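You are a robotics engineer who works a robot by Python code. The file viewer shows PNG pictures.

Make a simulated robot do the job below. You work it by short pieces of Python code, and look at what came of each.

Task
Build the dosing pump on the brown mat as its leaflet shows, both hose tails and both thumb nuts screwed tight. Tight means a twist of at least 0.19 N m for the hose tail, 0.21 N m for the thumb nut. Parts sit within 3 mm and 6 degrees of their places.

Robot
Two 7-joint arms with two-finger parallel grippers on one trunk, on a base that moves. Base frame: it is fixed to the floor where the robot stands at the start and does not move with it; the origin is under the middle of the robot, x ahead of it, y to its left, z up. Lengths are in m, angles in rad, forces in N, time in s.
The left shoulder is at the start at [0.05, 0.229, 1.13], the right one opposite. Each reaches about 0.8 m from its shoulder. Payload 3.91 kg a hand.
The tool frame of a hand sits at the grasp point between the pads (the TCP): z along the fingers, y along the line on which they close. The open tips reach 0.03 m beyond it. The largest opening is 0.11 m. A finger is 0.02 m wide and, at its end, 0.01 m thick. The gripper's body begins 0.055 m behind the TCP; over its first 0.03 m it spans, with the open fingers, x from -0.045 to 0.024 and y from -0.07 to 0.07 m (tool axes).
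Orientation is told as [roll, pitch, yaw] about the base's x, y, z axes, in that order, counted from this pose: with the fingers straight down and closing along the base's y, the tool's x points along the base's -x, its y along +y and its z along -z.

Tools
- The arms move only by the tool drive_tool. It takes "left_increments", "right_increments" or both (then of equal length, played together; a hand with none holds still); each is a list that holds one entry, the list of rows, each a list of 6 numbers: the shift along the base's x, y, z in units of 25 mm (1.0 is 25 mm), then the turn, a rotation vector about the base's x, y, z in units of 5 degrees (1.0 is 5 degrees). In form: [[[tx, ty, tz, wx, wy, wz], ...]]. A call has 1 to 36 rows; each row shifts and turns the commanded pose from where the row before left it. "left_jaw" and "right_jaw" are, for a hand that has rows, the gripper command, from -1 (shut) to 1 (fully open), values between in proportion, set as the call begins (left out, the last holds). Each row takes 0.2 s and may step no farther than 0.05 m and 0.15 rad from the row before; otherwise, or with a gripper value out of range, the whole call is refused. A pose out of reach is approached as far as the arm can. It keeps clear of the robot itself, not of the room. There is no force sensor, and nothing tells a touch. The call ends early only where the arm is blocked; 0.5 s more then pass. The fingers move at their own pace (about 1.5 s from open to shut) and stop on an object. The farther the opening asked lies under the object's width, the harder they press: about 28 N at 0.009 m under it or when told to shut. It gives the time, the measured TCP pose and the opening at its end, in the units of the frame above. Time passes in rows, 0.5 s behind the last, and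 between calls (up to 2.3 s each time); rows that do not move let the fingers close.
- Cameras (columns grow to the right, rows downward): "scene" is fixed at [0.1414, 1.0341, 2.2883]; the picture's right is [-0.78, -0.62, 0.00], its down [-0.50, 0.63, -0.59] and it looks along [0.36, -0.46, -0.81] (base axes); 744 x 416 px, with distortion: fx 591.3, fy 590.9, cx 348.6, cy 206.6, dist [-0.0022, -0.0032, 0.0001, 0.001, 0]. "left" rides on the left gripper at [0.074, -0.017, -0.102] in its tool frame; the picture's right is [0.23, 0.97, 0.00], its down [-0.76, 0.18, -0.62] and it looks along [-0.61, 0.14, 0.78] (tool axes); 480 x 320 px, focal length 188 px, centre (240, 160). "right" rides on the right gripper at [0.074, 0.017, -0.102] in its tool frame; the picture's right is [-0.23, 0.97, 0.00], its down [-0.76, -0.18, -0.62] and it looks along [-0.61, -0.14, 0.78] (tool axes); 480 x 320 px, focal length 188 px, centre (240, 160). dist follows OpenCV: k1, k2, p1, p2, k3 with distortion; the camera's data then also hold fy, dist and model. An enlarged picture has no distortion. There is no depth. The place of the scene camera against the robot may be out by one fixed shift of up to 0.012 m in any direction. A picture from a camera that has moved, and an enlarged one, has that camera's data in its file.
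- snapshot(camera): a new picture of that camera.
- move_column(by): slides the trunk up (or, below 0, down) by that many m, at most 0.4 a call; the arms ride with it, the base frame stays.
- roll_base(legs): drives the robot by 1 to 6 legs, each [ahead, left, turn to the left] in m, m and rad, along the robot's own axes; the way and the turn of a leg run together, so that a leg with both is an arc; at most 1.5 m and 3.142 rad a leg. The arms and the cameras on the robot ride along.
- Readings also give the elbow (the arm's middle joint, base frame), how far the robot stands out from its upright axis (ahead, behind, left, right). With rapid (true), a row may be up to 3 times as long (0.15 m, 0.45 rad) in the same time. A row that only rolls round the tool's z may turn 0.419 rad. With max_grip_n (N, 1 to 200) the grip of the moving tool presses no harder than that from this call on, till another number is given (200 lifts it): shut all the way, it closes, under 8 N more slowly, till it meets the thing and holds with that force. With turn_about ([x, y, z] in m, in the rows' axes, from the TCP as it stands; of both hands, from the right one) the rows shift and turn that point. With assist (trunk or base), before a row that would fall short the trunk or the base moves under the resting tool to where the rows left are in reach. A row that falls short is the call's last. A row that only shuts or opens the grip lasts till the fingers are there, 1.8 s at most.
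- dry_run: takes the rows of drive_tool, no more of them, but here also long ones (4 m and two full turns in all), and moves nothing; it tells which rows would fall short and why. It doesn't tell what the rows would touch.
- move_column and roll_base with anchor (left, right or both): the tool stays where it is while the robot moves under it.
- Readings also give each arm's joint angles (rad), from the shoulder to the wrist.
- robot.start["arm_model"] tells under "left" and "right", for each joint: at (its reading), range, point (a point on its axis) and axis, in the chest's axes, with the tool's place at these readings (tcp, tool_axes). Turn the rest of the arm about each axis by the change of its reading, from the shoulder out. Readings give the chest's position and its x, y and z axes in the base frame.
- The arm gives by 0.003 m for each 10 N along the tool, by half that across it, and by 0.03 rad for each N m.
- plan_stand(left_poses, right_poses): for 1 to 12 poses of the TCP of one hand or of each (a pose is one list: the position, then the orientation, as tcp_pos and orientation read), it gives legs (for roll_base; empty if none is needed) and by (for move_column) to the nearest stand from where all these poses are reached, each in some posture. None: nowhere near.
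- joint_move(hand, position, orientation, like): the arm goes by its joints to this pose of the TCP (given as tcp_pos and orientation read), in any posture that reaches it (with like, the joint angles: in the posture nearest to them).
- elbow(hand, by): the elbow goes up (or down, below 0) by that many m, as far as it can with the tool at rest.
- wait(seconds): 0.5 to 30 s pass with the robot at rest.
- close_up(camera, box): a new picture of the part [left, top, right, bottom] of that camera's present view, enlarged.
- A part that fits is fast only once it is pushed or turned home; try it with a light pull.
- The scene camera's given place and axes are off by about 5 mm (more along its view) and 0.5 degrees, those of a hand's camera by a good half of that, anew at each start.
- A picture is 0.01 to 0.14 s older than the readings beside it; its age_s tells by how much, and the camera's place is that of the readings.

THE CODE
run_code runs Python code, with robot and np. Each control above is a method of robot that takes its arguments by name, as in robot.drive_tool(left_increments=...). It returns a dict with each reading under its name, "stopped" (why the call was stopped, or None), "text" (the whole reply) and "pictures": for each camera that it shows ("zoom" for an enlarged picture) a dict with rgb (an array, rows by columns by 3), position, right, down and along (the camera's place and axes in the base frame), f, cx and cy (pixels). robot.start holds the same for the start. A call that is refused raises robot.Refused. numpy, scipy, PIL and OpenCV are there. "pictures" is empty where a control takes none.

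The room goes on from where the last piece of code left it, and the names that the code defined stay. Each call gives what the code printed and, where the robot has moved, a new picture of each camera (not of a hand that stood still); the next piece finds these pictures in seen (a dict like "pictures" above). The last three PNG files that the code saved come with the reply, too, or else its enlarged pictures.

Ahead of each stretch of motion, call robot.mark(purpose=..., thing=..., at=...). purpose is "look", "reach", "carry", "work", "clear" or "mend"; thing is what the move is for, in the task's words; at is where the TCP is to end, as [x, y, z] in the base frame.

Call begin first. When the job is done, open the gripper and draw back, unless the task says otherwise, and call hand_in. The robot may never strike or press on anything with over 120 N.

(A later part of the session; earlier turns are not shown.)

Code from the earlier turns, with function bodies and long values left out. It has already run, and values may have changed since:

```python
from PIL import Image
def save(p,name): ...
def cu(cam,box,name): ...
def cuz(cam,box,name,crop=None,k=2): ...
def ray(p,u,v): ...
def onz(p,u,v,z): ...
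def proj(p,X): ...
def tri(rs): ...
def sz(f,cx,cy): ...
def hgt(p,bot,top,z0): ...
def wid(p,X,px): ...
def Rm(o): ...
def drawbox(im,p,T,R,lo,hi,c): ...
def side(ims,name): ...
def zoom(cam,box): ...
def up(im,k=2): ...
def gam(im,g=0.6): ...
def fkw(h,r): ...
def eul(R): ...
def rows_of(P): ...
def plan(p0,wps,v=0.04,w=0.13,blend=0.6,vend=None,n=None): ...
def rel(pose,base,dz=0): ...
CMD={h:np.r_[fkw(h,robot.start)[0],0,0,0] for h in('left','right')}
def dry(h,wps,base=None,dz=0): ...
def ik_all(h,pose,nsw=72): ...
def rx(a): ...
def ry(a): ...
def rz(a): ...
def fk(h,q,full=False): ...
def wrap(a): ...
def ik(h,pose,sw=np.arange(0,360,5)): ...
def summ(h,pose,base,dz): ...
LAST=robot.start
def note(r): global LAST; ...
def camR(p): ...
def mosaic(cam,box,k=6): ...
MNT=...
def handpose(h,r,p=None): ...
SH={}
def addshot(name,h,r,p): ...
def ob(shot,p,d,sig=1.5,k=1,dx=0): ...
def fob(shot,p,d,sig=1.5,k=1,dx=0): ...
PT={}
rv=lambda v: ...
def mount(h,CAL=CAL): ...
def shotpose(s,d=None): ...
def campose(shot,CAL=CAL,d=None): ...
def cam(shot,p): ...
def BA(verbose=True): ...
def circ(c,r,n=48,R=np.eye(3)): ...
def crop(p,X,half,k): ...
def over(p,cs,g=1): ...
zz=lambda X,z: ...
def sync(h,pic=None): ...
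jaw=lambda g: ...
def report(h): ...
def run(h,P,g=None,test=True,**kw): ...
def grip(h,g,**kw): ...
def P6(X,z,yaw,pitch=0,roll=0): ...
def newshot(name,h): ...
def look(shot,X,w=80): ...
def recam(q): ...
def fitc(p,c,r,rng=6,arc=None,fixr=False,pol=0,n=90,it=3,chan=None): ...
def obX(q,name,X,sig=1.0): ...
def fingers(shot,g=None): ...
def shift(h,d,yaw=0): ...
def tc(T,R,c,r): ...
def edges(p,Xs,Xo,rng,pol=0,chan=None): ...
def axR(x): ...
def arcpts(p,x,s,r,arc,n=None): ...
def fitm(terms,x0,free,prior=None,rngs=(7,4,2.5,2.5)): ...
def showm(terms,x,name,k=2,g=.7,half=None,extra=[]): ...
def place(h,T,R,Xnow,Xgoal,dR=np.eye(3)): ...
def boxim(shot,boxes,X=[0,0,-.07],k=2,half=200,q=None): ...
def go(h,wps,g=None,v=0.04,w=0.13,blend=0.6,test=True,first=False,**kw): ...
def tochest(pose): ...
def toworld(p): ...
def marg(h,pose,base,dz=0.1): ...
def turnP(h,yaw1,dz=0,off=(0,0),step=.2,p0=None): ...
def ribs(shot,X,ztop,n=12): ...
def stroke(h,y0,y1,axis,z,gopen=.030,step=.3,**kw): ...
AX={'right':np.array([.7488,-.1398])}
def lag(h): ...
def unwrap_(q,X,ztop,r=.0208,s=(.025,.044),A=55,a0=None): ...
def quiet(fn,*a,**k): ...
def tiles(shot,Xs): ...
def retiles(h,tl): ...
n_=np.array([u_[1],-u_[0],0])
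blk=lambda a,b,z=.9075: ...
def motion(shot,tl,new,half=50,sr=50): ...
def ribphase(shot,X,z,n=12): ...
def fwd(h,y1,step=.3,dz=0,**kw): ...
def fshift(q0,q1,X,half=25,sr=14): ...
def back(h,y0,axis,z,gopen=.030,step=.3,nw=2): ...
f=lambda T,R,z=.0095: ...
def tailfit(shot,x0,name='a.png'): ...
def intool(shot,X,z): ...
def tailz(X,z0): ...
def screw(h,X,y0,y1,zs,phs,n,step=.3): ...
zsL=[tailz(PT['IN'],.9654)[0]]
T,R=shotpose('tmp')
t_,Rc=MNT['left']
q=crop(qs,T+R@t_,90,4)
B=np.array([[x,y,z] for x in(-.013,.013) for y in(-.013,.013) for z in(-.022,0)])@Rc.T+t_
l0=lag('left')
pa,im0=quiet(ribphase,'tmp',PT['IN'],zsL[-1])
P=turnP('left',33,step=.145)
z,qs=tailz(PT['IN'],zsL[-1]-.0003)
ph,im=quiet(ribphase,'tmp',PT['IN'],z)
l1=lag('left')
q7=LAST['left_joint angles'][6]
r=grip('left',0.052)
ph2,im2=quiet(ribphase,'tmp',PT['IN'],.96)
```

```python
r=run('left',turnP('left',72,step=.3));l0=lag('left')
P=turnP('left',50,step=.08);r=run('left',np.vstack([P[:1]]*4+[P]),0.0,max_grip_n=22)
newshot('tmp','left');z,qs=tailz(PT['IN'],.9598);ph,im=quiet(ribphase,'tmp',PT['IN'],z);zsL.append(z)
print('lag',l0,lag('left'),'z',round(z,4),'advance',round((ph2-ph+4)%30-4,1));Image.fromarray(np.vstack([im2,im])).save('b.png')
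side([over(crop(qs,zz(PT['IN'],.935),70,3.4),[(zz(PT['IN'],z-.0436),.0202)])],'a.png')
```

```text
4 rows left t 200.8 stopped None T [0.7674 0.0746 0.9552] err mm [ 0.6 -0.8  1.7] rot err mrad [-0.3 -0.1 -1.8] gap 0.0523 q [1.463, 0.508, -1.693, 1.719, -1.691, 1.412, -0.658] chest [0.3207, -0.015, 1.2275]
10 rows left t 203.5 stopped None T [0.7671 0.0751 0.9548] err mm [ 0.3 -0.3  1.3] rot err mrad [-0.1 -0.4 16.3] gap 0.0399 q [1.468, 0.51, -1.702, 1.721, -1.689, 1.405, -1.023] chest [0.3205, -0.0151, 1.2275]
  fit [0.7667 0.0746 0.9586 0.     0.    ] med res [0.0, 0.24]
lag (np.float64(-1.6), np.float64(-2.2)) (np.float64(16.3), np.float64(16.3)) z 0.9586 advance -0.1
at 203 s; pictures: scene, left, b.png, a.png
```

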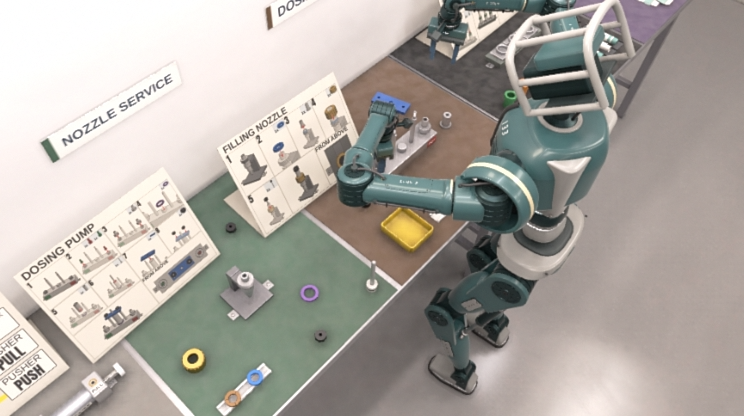

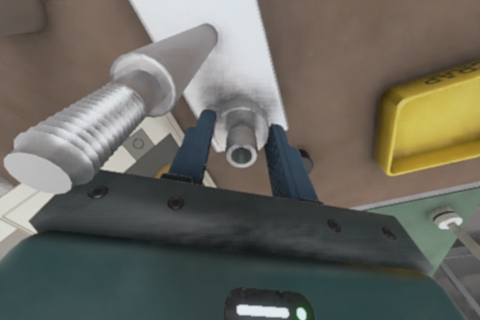

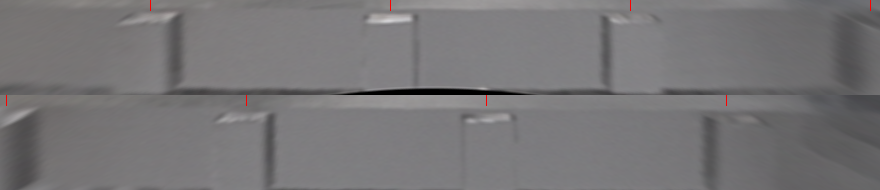

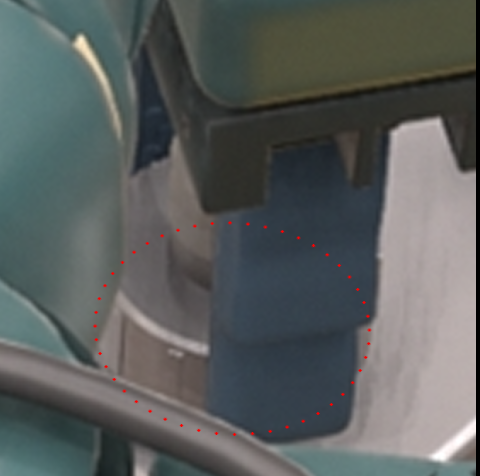

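```python
robot.mark(purpose='clear',thing='hose tail',at=[0.767,0.075,1.04])
P=plan(CMD['left'],[P6(CMD['left'],1.04,52)],v=.03,blend=.5);r=run('left',np.vstack([P[:1],P[:1],P]),0.062,max_grip_n=200)
PIT=-2.9;E_=.006
def tcp_for(X,yaw,pitch,inT):
    p=P6(X,X[2],yaw,pitch);p[:3]=np.array(X)-Rm(p[3:])@np.array(inT);return p
pg=tcp_for(zz(PT['ring'],.870),85,PIT,[-E_,0,.025]);print(pg.round(4))
robot.mark(purpose='reach',thing='purple ring',at=[float(x) for x in pg[:3]])
r=go('left',[P6([.745,.16],1.085,60),P6(pg+[0,-.03,0,0,0,0],1.06,82,PIT),P6(pg,1.0,85,PIT),P6(pg,pg[2]+.035,85,PIT)])
SH.pop('tmp',None);newshot('L13','left');T,R=shotpose('L13');X=PT['ring']
qa=look('L13',X,100)
tr=[(qa,0,lambda x:x[5],(-180,180),1,(1,-2,1)),(qa,0,lambda x:x[6],(100,260),-1,(1,-2,1))]
side([up(over(qa,[(X,.016),(X,.0235),fingers('L13')],.8),2)],'a.png')
```

```text
7 rows left t 205.7 stopped None T [0.7651 0.0755 1.0408] err mm [-1.7  0.1  0.8] rot err mrad [-1.  -2.3 -0.8] gap 0.0622 q [1.618, 0.529, -1.62, 1.766, -1.538, 1.538, -0.995] chest [0.3194, -0.0148, 1.228]
[ 0.672   0.4992  0.8947  0.     -0.0506  1.4835]
17 rows left t 209.5 stopped None T [0.6734 0.4983 0.9304] err mm [ 1.4 -0.9  0.8] rot err mrad [-1.1 -0.9  0.9] gap 0.0622 q [1.37, 1.566, -1.719, 1.744, -1.686, 1.232, -1.449] chest [0.3203, -0.0151, 1.2296]
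at 209 s; pictures: scene, left, a.png
```

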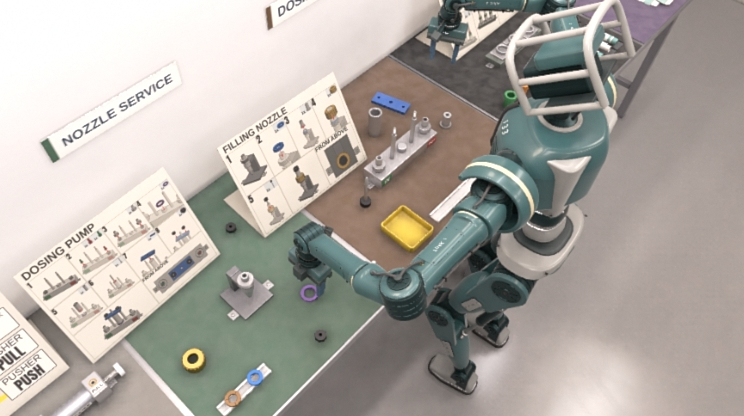

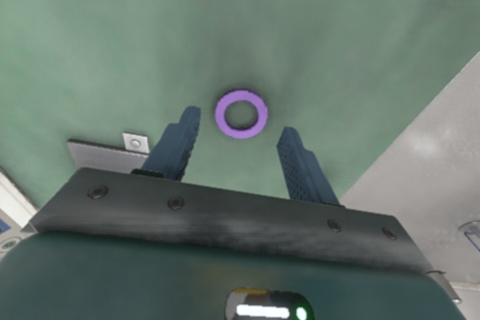

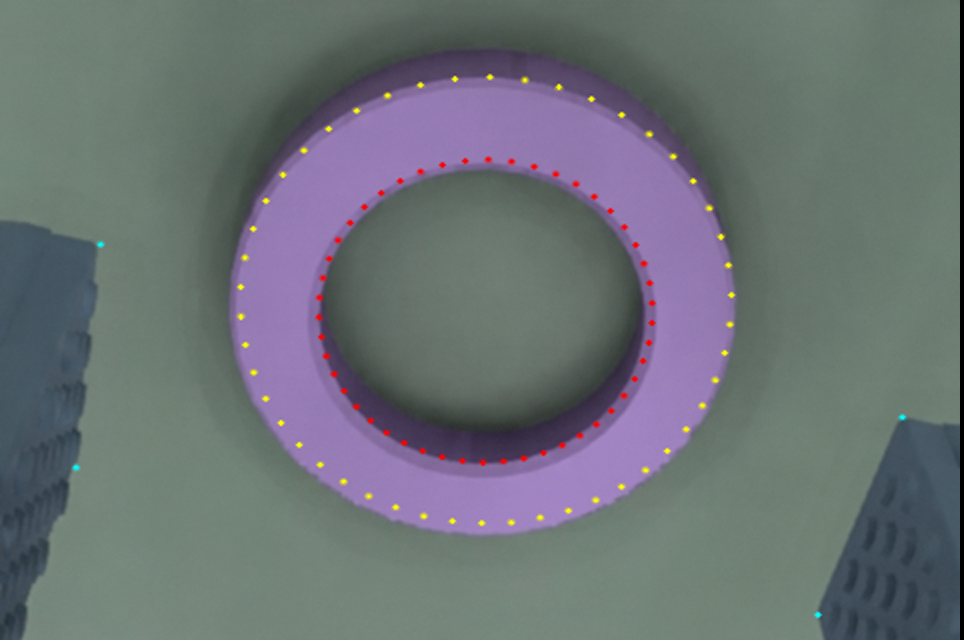

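```python
PC=(1,-2,1);qs=look('scene',X)
tr=[(qa,.001,lambda x:x[5],(-70,70),1,PC),(qa,.001,lambda x:x[6],(110,250),-1,PC),(qa,lambda x:x[7],lambda x:x[6],(-60,60),-1,PC),(qa,lambda x:x[7],lambda x:x[5],(125,235),1,PC),(qa,.001,lambda x:x[5],(130,230),1),(qa,.001,lambda x:x[6],(-60,60),-1),
 (qs,.001,lambda x:x[5],(-70,70),1,PC),(qs,lambda x:x[7],lambda x:x[6],(-60,60),-1,PC),(qs,lambda x:x[7],lambda x:x[5],(125,235),1,PC)]
xr=fitm(tr,[*X,0,0,.0155,.024,.007],[0,1,2,5,6,7],rngs=(4,3,2));showm(tr,xr,'a.png')
obX(qa,'ring',xr[:3]);fob('L13',qa,{(1,-1):(100,244),(1,1):(902,417),(-1,1):(818,615)},2,2);sd=BA(False);print(PT['ring'].round(4),(sd['ring']*1e3).round(1))
T,R=shotpose('L13');print(T.round(4),(R.T@(PT['ring']-T)*1e3).round(1))
```

```text
fit [0.6729 0.5068 0.8705 0.     0.     0.0156 0.0242 0.0073] med res [0.26, 0.27, 0.15, 0.11, 0.56, 0.4, 0.02, 0.25, 0.23]
[0.6726 0.5066 0.8698] [0.4 0.5 1.3]
[0.673  0.4985 0.9303] [-5.1  1.1 60.8]
at 209 s; pictures: a.png
```

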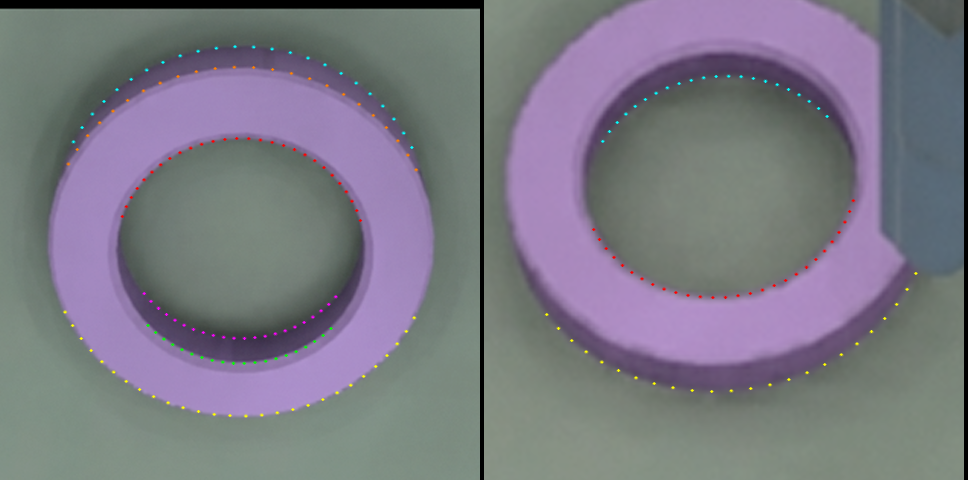

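```python
Xr=zz(PT['ring'],.8702);d=Xr-(T+R@[-E_,0,.0245]);print(d.round(4))
r=go('left',[shift('left',d)],v=.012,blend=.4)
r=run('left',np.array([CMD['left']]*3),0.0,max_grip_n=14)
newshot('L14','left');T,R=shotpose('L14');qa=look('L14',Xr,120);qs=look('scene',Xr)
cs=[(Xr,.0165),(Xr,.0235),fingers('L14')]
side([up(over(qa,cs,.8),1.5),over(crop(qs,Xr,100,2.4),cs,.8)],'a.png');print((R.T@(Xr-T)*1e3).round(1))
```

```text
[-0.001   0.001  -0.0359]
5 rows left t 210.7 stopped None T [0.6706 0.4997 0.8953] err mm [-0.4 -0.5  1.6] rot err mrad [-0.9 -1.8  1.1] gap 0.0622 q [1.302, 1.531, -1.761, 1.703, -1.702, 1.124, -1.44] chest [0.3203, -0.0152, 1.2296]
2 rows left t 212.1 stopped None T [0.671  0.4998 0.8957] err mm [ 0.  -0.3  2. ] rot err mrad [-1.  -3.2  1.4] gap 0.046 q [1.302, 1.532, -1.759, 1.703, -1.702, 1.122, -1.44] chest [0.3203, -0.0151, 1.2296]
[-5.4 -1.1 25.5]
at 212 s; pictures: scene, left, a.png
```

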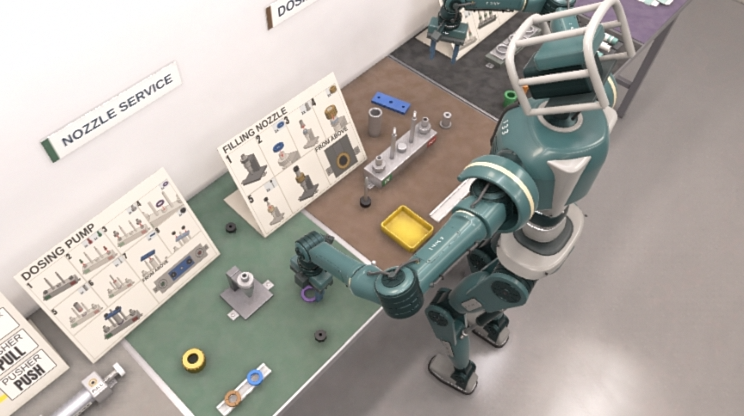

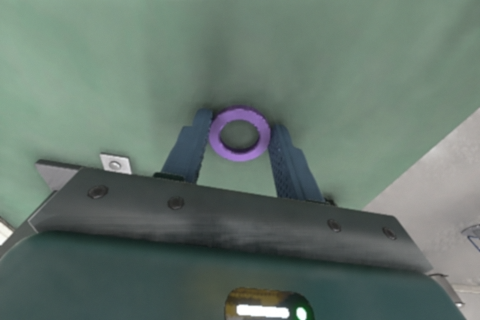

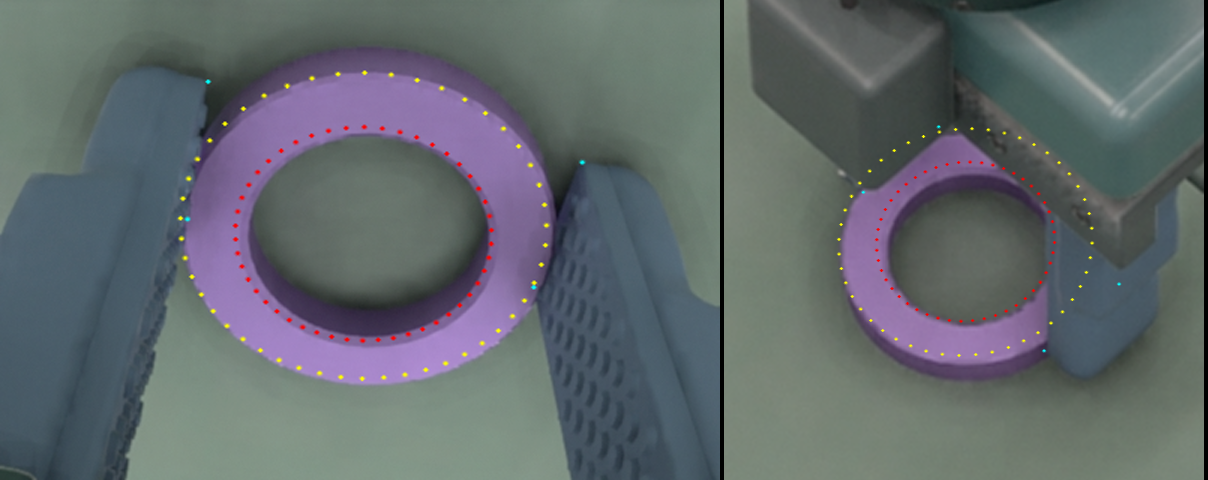

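```python
bx=[([-.024,-.055,-.1],[.024,.055,-.055]),([-.045,-.02,-.105],[-.024,.02,-.06])]
Image.fromarray(boxim('L14',bx,X=[-.02,0,-.07],k=2.5,half=160)).save('b.png')
ringT=np.array([-.0058,0,.0255])
pg=tcp_for(zz(PT['boss'],.9155),84.9,PIT,ringT);print(pg.round(4))
robot.mark(purpose='carry',thing='purple ring',at=[float(x) for x in pg[:3]])
r=go('left',[P6(CMD['left'],.95,85,PIT),P6([.67,.42],1.07,85,PIT),P6([.695,.03],1.085,85,PIT),P6(pg,1.065,84.9,PIT),P6(pg,.992,84.9,PIT)],v=[.025,.04,.04,.035,.025])
newshot('L15','left');T,R=shotpose('L15');Xr=T+R@ringT
qa=look('L15',T+R@[0,0,.05],150);qs=look('scene',zz(PT['boss'],.95))
cs=[(Xr,.0165),(Xr,.0235),(PT['boss'],.013),(zz(PT['boss'],.9075),.015),fingers('L15')]
side([up(over(qa,cs,.8),1.5),over(crop(qs,zz(PT['boss'],.95),120,2),cs,.8)],'a.png')
```

```text
[ 0.7569 -0.04    0.9407  0.     -0.0506  1.4818]
24 rows left t 217.2 stopped None T [ 0.7568 -0.0401  0.9925] err mm [-0.1 -0.1  0.5] rot err mrad [-1.1 -1.5  5.2] gap 0.046 q [1.499, 0.154, -1.621, 1.525, -1.655, 1.553, -0.276] chest [0.3196, -0.0153, 1.2264]
at 217 s; pictures: scene, left, b.png, a.png
```

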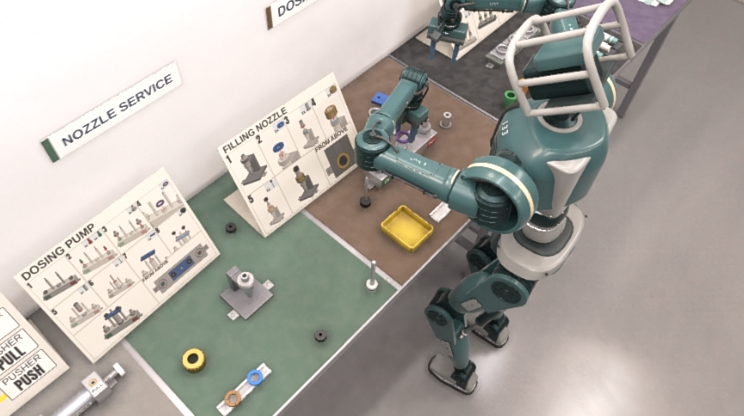

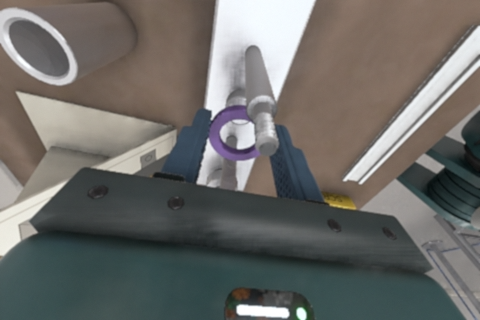

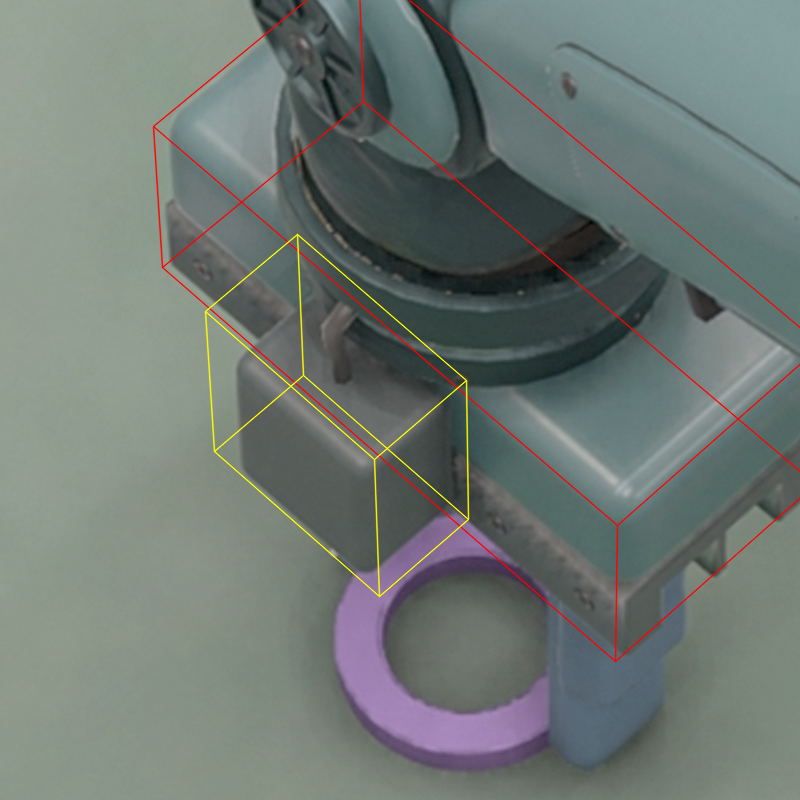

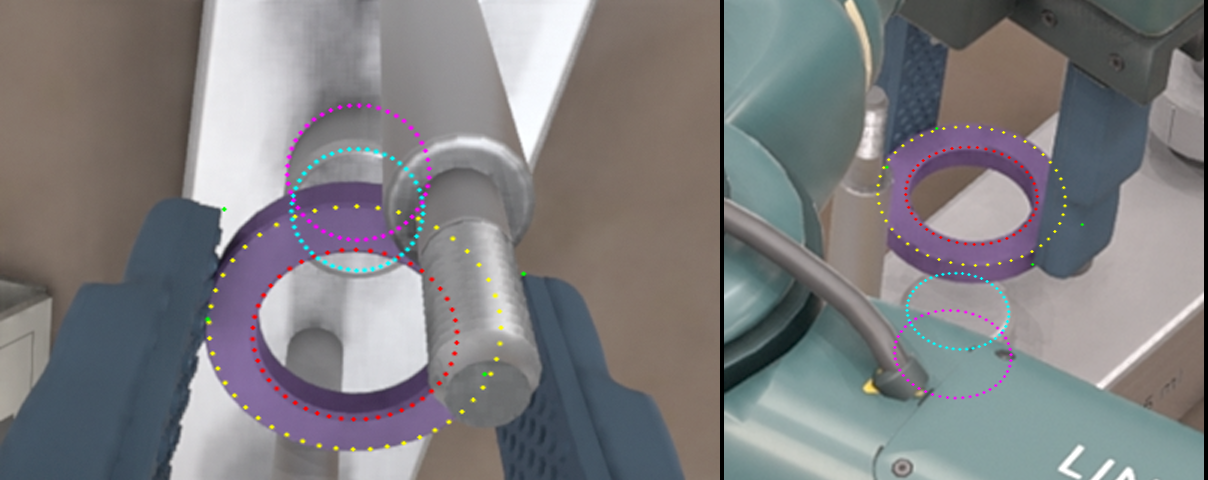

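```python
qa=look('L15',T+R@[0,0,.05],110);q2=look('L15',PT['st2'],80)
xb=fitm([(qa,.016,.015,(-80,10),1),(qa,0,.0125,(-70,10),-1),(qa,.002,.015,(150,215),1)],[*PT['boss'],0,0],[0,1],rngs=(3,2,2));showm([(qa,.016,.015,(-80,10),1),(qa,0,.0125,(-70,10),-1),(qa,.002,.015,(150,215),1)],xb,'b.png')
tr=[(qa,.001,.0156,(-70,20),1,PC),(qa,.001,.0242,(150,260),-1,PC),(qa,.0073,.0242,(-60,5),-1,PC),(qa,.0073,.0156,(150,235),1,PC),(qs,.001,.0156,(-70,70),1,PC),(qs,.0073,.0242,(-50,40),-1,PC),(qs,.0073,.0156,(125,235),1,PC),(qs,.001,.0242,(140,230),-1,PC)]
xr=fitm(tr,[*Xr,0,0],[0,1,2,3,4],rngs=(3,2,2),prior=lambda x:[x[3]/.05,x[4]/.05]);showm(tr,xr,'a.png')
print((R.T@(xr[:3]-T)*1e3).round(1),PT['boss'].round(4))
Image.fromarray(up(over(q2,[(PT['st2'],.003),(PT['sh2'],.0068)]),1.2)).save('c.png')
```

```text
fit [ 0.7577 -0.033   0.924   0.      0.    ] med res [0.46, 0.17, 0.0]
  fit [ 0.7575 -0.0329  0.9685 -0.0044 -0.0011] med res [0.1, 0.0, 0.0, 0.0, 0.27, 0.53, 0.25, 0.26]
[-5.5 -0.2 24.7] [ 0.7575 -0.0329  0.924 ]
at 217 s; pictures: b.png, a.png, c.png
```

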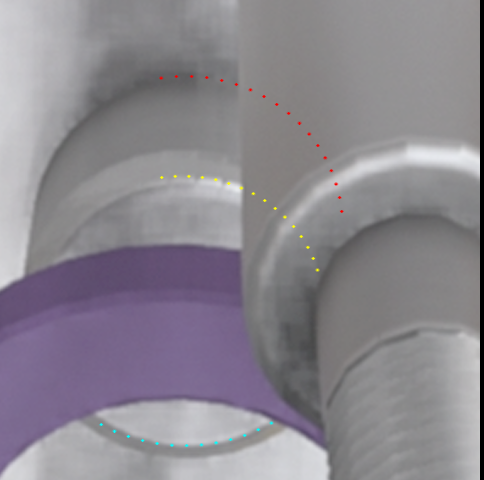

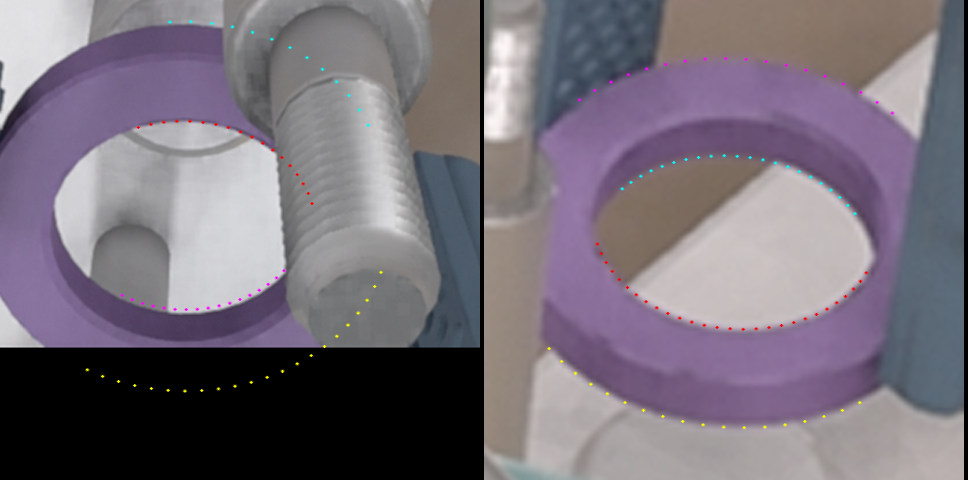

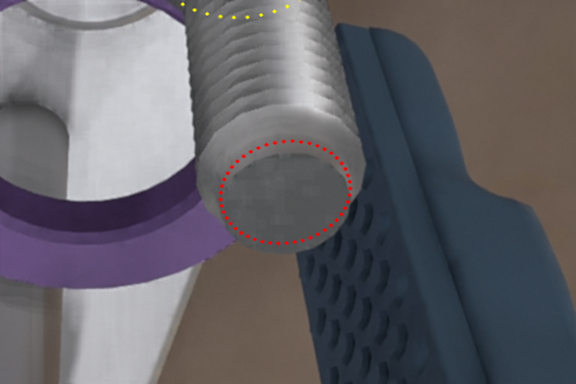

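```python
r=go('left',[shift('left',[0,0,-.035]),shift('left',[0,0,-.0535])],v=[.012,.006],blend=.4)
newshot('L16','left');T,R=shotpose('L16');Xr=T+R@[-.0056,0,.025];print(Xr.round(4))
qa=look('L16',Xr,130);qs=look('scene',zz(PT['boss'],.98));Xg=zz(PT['boss'],.9155)
cs=[(Xg,.0165),(Xg,.0235),(PT['boss'],.0125),fingers('L16')]
side([up(over(qa,cs,.8),1.5),over(crop(qs,zz(PT['boss'],.98),160,1.5),cs,.8)],'a.png')
```

```text
8 rows left t 219.1 stopped None T [ 0.7557 -0.0412  0.9405] err mm [-1.2 -1.2  2. ] rot err mrad [-0.4 -4.6  3.7] gap 0.0458 q [1.417, 0.14, -1.686, 1.491, -1.731, 1.471, -0.283] chest [0.3195, -0.015, 1.2264]
[ 0.7563 -0.0337  0.9157]
at 219 s; pictures: scene, left, a.png
```

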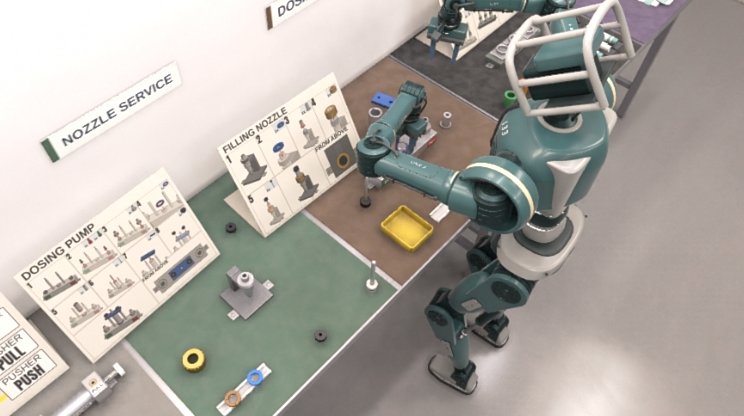

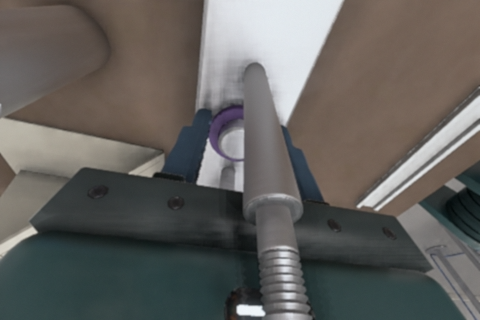

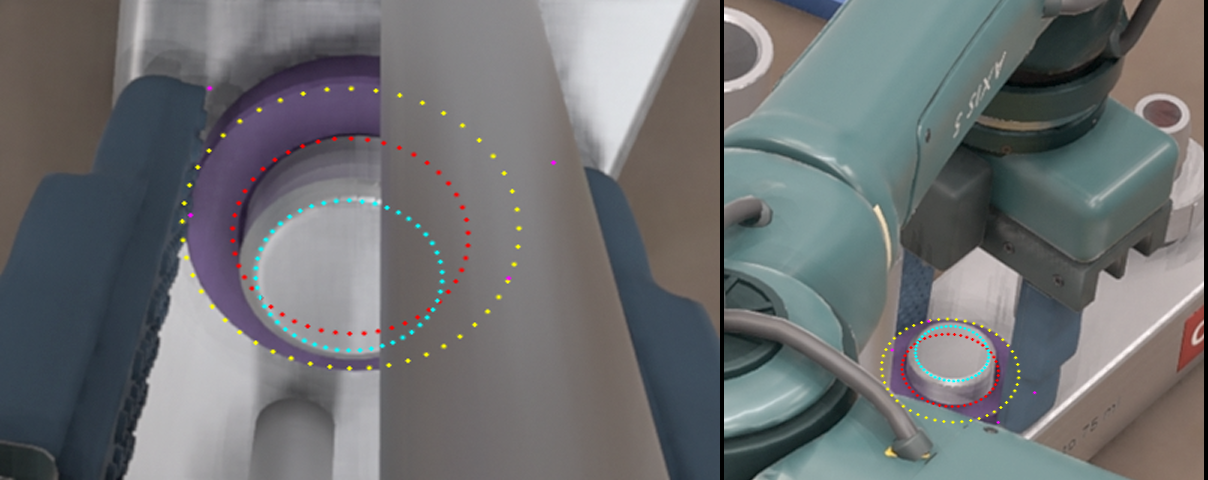

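```python
robot.mark(purpose='clear',thing='purple ring',at=[0.757,-0.04,1.05])
P=plan(CMD['left'],[shift('left',[0,0,.05]),shift('left',[0,0,.11])],v=[.02,.035],blend=.5);r=run('left',np.vstack([P[:1],P[:1],P]),0.058,max_grip_n=200)
X=PT['plunger'];print(X)
robot.mark(purpose='reach',thing='plunger',at=[float(X[0]),float(X[1]),0.99])
W=[P6([.72,.02],1.10,85),P6([.60,.33],1.10,70),P6(X,1.09,65),P6(X,1.05,65)]
print(robot.dry_run(left_increments=[rows_of(plan(CMD['left'],W+[P6(X,.985,65)]))])['text'])
```

```text
9 rows left t 221.5 stopped None T [ 0.7565 -0.0398  1.0499] err mm [-0.3  0.2  1.4] rot err mrad [-2.  -5.5 -6. ] gap 0.0579 q [1.588, 0.157, -1.55, 1.541, -1.573, 1.641, -0.279] chest [0.3196, -0.0152, 1.2263]
[0.55432824 0.38832453 0.99846227]
every row is in reach
at 222 s; pictures: scene, left
```

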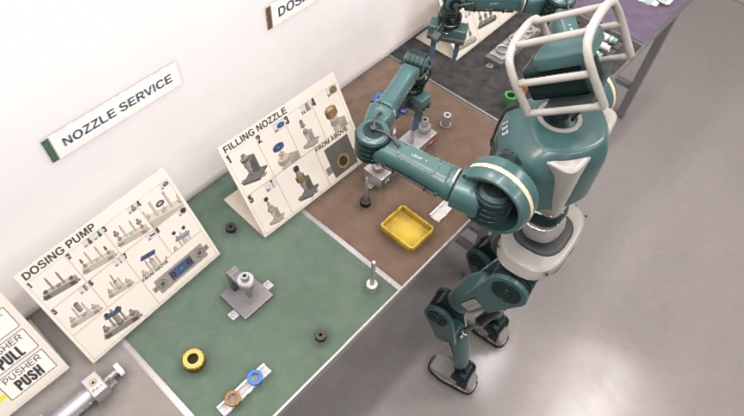

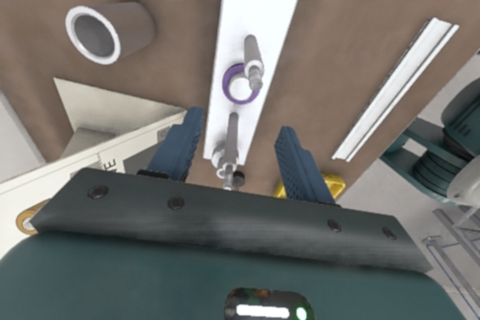

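```python
newshot('L17','left');qc=look('L17',PT['cyl'],90)
xc=fitm([(qc,0,lambda x:x[5],(-180,180),1),(qc,0,lambda x:x[6],(-70,70),-1)],[*PT['cyl'],0,0,.017,.0205],[0,1,5,6],rngs=(6,3,2));obX(qc,'cyl',xc[:3],1.5)
W=[P6([.752,-.036],1.09,85),P6([.71,.03],1.11,84),P6([.60,.33],1.10,70),P6(X,1.09,65),P6(X,1.05,65)]
r=go('left',W,g=0.036)
newshot('L18','left');T,R=shotpose('L18');qa=look('L18',X-[0,0,.02],100);qs=look('scene',zz(PT['boss'],.92))
tr=[(qs,.0073,.0242,(-70,70),-1,PC),(qs,.001,.0242,(-60,60),0),(qs,.001,.0242,(90,125),-1,PC),(qs,.001,.0242,(-125,-90),-1,PC)]
xr=fitm(tr,[*zz(PT['boss'],.9155),0,0],[0,1,2],rngs=(3,2,2))
side([up(over(qa,[(X,.004),(zz(X,.88),.015),fingers('L18')],.8),1.5),over(crop(qs,zz(PT['boss'],.92),80,3),[(xr[:3]-[0,0,.0073],.0242),(zz(PT['boss'],.924),.0125)])],'a.png')
Image.fromarray(up(over(qc,[(xc[:3],xc[5]),(xc[:3],xc[6])]),1.2)).save('b.png')
```

```text
fit [ 0.8905 -0.0709  0.9565  0.      0.      0.0172  0.0206] med res [0.1, 0.09]
17 rows left t 225.4 stopped None T [0.5539 0.3887 1.0492] err mm [-0.4  0.4 -0.8] rot err mrad [-1.4 -0.4 -1.8] gap 0.036 q [1.494, 1.943, -1.463, 2.419, -1.524, 1.573, -1.525] chest [0.3213, -0.0145, 1.2281]
  fit [ 0.7659 -0.049   0.8955  0.      0.    ] med res [0.1, 0.03, 0.22, 0.26]
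at 225 s; pictures: scene, left, a.png, b.png
```

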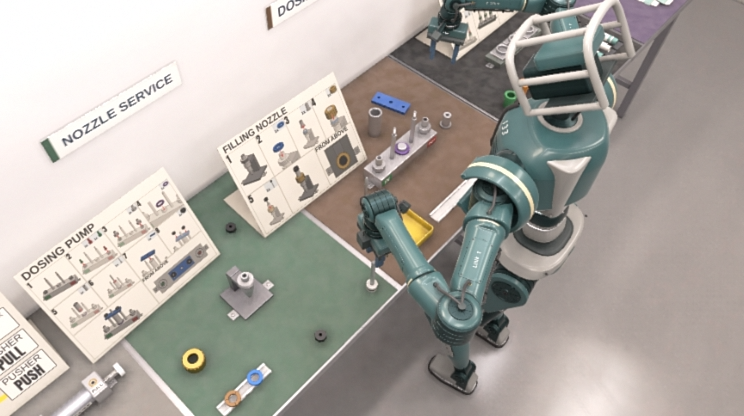

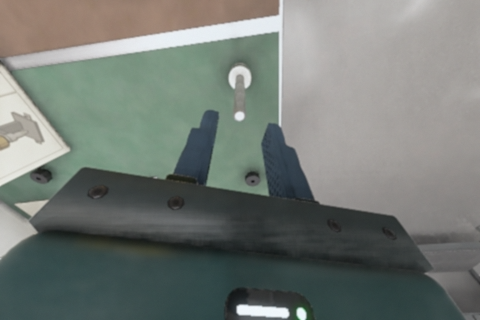

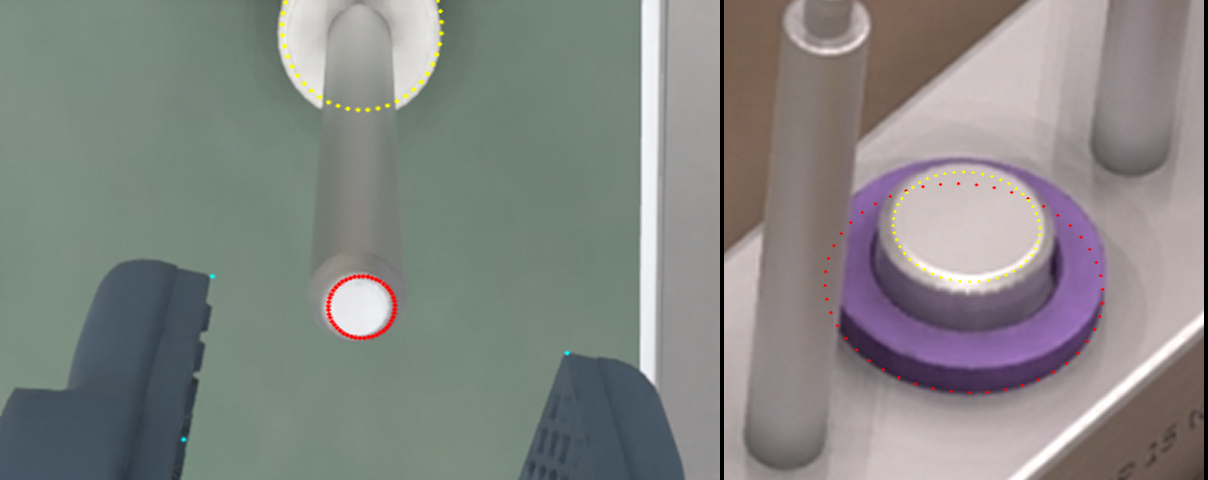

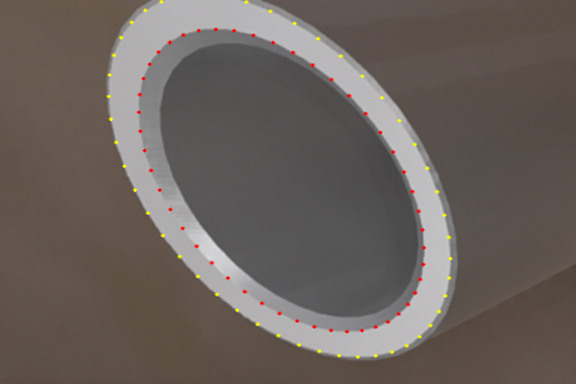

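```python
xr=fitm(tr,[*zz(PT['boss'],.9155),0,0],[2],rngs=(3,2,2))
ob('L18',qa,dict(plunger=(360,307)),1.2,1.5);sd=BA(False);X=PT['cyl'];print(X.round(4))
robot.mark(purpose='reach',thing='cylinder',at=[float(X[0]),float(X[1]),0.951])
r=go('right',[P6(X+[-.005,-.02,0],1.07,-52),P6(X,1.04,-50),P6(X,1.005,-50)],g=0.062,v=[.04,.03,.025])
newshot('R17','right');T,R=shotpose('R17');qa=look('R17',X-[0,0,.01],110)
tcy=[(qa,0,.0172,(-180,180),1),(qa,0,.0206,(-70,70),-1)]
xc=fitm(tcy,[*X,0,0],[0,1,2],rngs=(6,3,2))
side([up(over(qa,[(xc[:3],.0172),(xc[:3],.0206),fingers('R17')],.8),1.5)],'a.png');print((R.T@(xc[:3]-T)*1e3).round(1))
```

```text
fit [ 0.7575 -0.0329  0.9161  0.      0.    ] med res [0.42, 0.6, 0.49, 0.0]
[ 0.8902 -0.0708  0.9565]
11 rows right t 227.9 stopped None T [ 0.89   -0.0712  1.0046] err mm [-0.2 -0.4 -0.4] rot err mrad [ 3.3  1.5 -4.3] gap 0.0623 q [1.566, 0.185, -1.677, 1.038, -1.518, 1.475, -1.417] chest [0.3198, -0.015, 1.225]
  fit [ 0.8898 -0.072   0.9557  0.      0.    ] med res [0.04, 0.04]
[-0.8 -0.9 49.3]
at 228 s; pictures: scene, right, a.png
```

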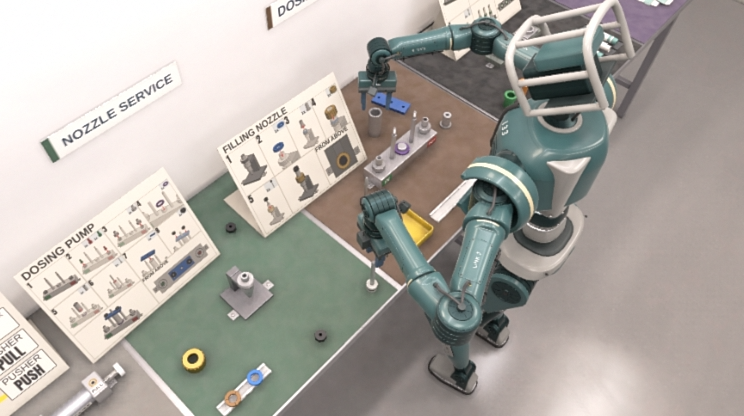

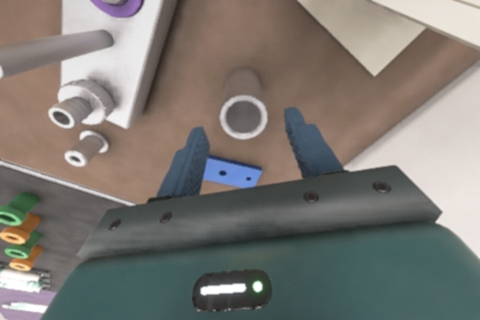

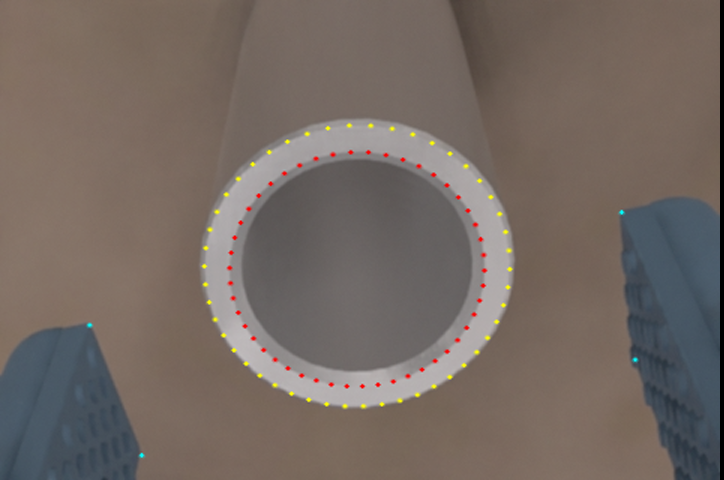

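```python
obX(qa,'cyl',xc[:3]);d=xc[:3]-(T+R@[0,0,-.005]);print(d.round(4))
r=go('right',[shift('right',d)],v=.02,blend=.4)
r=run('right',np.array([CMD['right']]*2),0.0,max_grip_n=200)
B=PT['boss'];robot.mark(purpose='carry',thing='cylinder',at=[float(B[0]),float(B[1]),1.004])
r=go('right',[P6(CMD['right'],1.04,-50),P6(B+n_*.085,1.088,-50),P6(B,1.088,-50),P6(B,1.032,-50)],v=[.03,.035,.03,.02],blend=.5)
newshot('R18','right');T,R=shotpose('R18');Xc=T+R@[0,0,-.005]
qa=look('R18',T+R@[0,0,.10],100);qt=look('R18',Xc,130);qs=look('scene',zz(B,.975))
cs=[(Xc,.0172),(Xc-[0,0,.0935],.021),(B,.0125),(zz(B,.916),.0235)]
side([up(over(qa,cs,.8),1.2),up(over(qt,cs,.8),1.2),over(crop(qs,zz(B,.975),128,1.5),cs,.8)],'a.png')
```

```text
[-0.0003 -0.001  -0.0543]
5 rows right t 229.2 stopped None T [ 0.8892 -0.0718  0.951 ] err mm [-0.7  0.   0.3] rot err mrad [ 2.6  0.6 -3.7] gap 0.0623 q [1.478, 0.169, -1.71, 1.002, -1.562, 1.389, -1.431] chest [0.3199, -0.015, 1.225]
1 rows right t 230.6 stopped None T [ 0.8893 -0.0722  0.951 ] err mm [-0.6 -0.4  0.3] rot err mrad [ 2.1  0.9 -4.4] gap 0.0413 q [1.478, 0.169, -1.71, 1.0, -1.562, 1.391, -1.431] chest [0.3198, -0.015, 1.225]
13 rows right t 233.5 stopped None T [ 0.7564 -0.032   1.0322] err mm [-1.2  0.9  0.2] rot err mrad [ 1.5  1.3 -3.6] gap 0.0413 q [1.634, 0.305, -1.667, 1.66, -1.515, 1.489, -0.92] chest [0.3203, -0.0155, 1.229]
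at 234 s; pictures: scene, right, a.png
```

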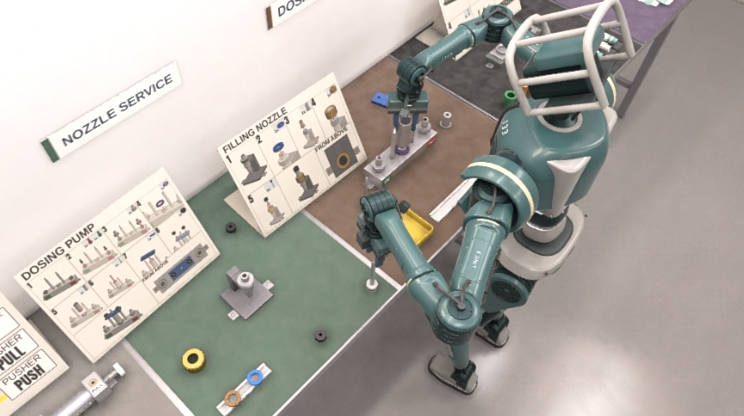

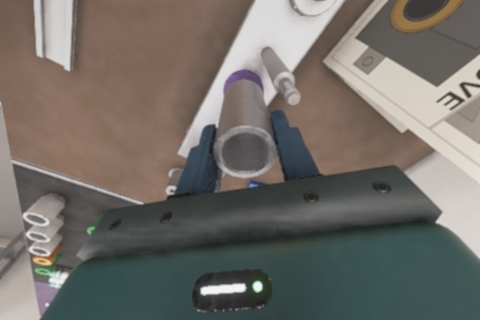

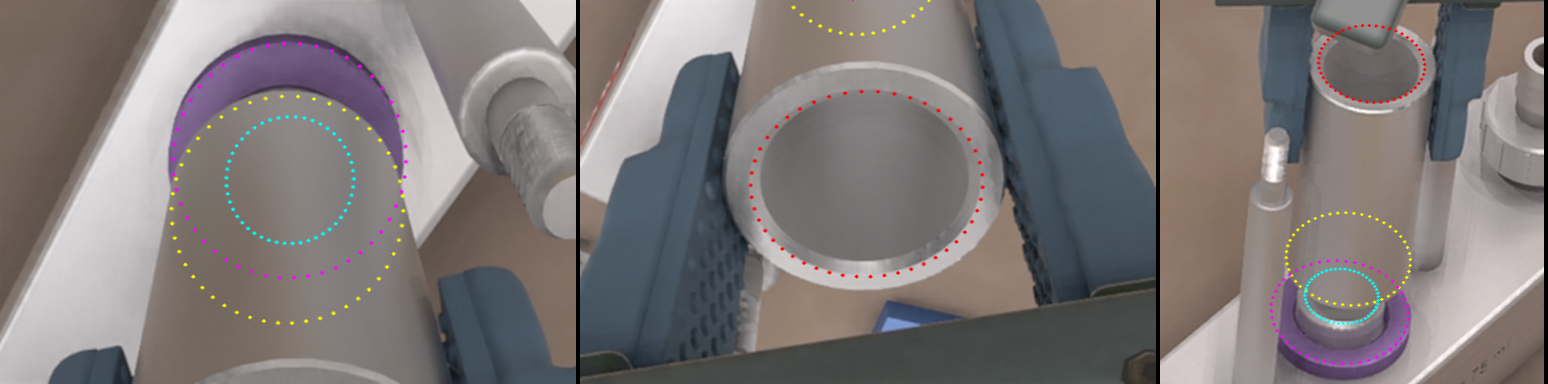

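```python
trg=[(qa,.0073,.0242,(-65,65),-1,PC),(qs,.0073,.0242,(-50,60),-1,PC)]
x1=fitm(trg[:1],[*zz(B,.9157),0,0],[0,1],rngs=(4,3,2));x2=fitm(trg[1:],[*zz(B,.9157),0,0],[0,1],rngs=(3,2,2))
tcy=[(qt,0,.0172,(100,260),1),(qt,0,.0206,(-70,70),-1),(qa,.0928,.0212,(-65,65),1,PC),(qs,0,.0206,(-70,70),-1),(qs,.0928,.0212,(-55,55),0)]
xc=fitm(tcy,[*Xc,0.005,0.005],[0,1,2,3,4],rngs=(6,4,3,2));showm(tcy,xc,'a.png')
foot=xc[:3]-axR(xc)[:,2]*.0935;print('foot',foot.round(4),B.round(4),(R.T@(xc[:3]-T)*1e3).round(1),(R.T@(foot-T)*1e3).round(1))
```

```text
fit [ 0.7577 -0.034   0.9157  0.      0.    ] med res [0.36]
  fit [ 0.7572 -0.0332  0.9157  0.      0.    ] med res [0.18]
  fit [ 0.7562 -0.0327  1.0371  0.0077  0.0034] med res [0.15, 0.02, 0.42, 0.01, 1.26]
foot [ 0.7559 -0.032   0.9436] [ 0.7575 -0.0329  0.924 ] [ 0.1 -0.3 -4.6] [ 0.6 -0.  88.9]
at 234 s; pictures: a.png
```

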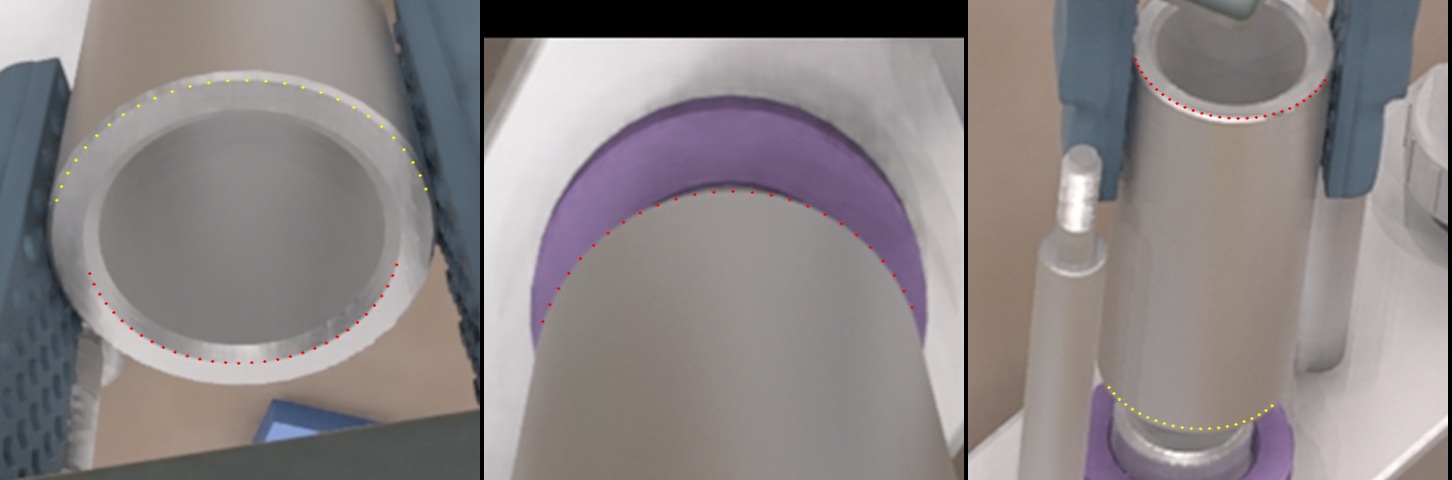

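```python
r=go('right',[shift('right',[.0016,-.0012,-.010]),shift('right',[.0016,-.0012,-.031])],v=.007,blend=.4)
newshot('R19','right');T,R=shotpose('R19');Xc=T+R@[0,0,-.0048]
qa=look('R19',T+R@[0,0,.09],100);qt=look('R19',Xc,130);qs=look('scene',zz(B,.96))
tcy=[(qt,0,.0172,(100,260),1),(qt,0,.0206,(-70,70),-1),(qa,.0928,.0212,(-65,65),1,PC),(qs,0,.0206,(-70,70),-1),(qs,.0928,.0212,(-45,55),1,PC)]
xc=fitm(tcy,[*Xc,0.0,0.0],[0,1,2,3,4],rngs=(6,4,3,2));showm(tcy,xc,'a.png');print('foot',(xc[:3]-axR(xc)[:,2]*.0935).round(4))
Image.fromarray(crop(qs,zz(B,.94),90,4)['rgb']).save('b.png')
```

```text
7 rows right t 235.2 stopped None T [ 0.758  -0.0338  1.0045] err mm [-1.2  0.3  3.5] rot err mrad [ 0.6 -0.2 -3. ] gap 0.0413 q [1.588, 0.305, -1.698, 1.649, -1.564, 1.449, -0.925] chest [0.3195, -0.014, 1.2279]
  fit [ 0.7569 -0.0326  1.0109 -0.0027 -0.0033] med res [0.21, 0.22, 0.37, 0.51, 0.68]
foot [ 0.7572 -0.0328  0.9174]
at 235 s; pictures: scene, right, a.png, b.png
```

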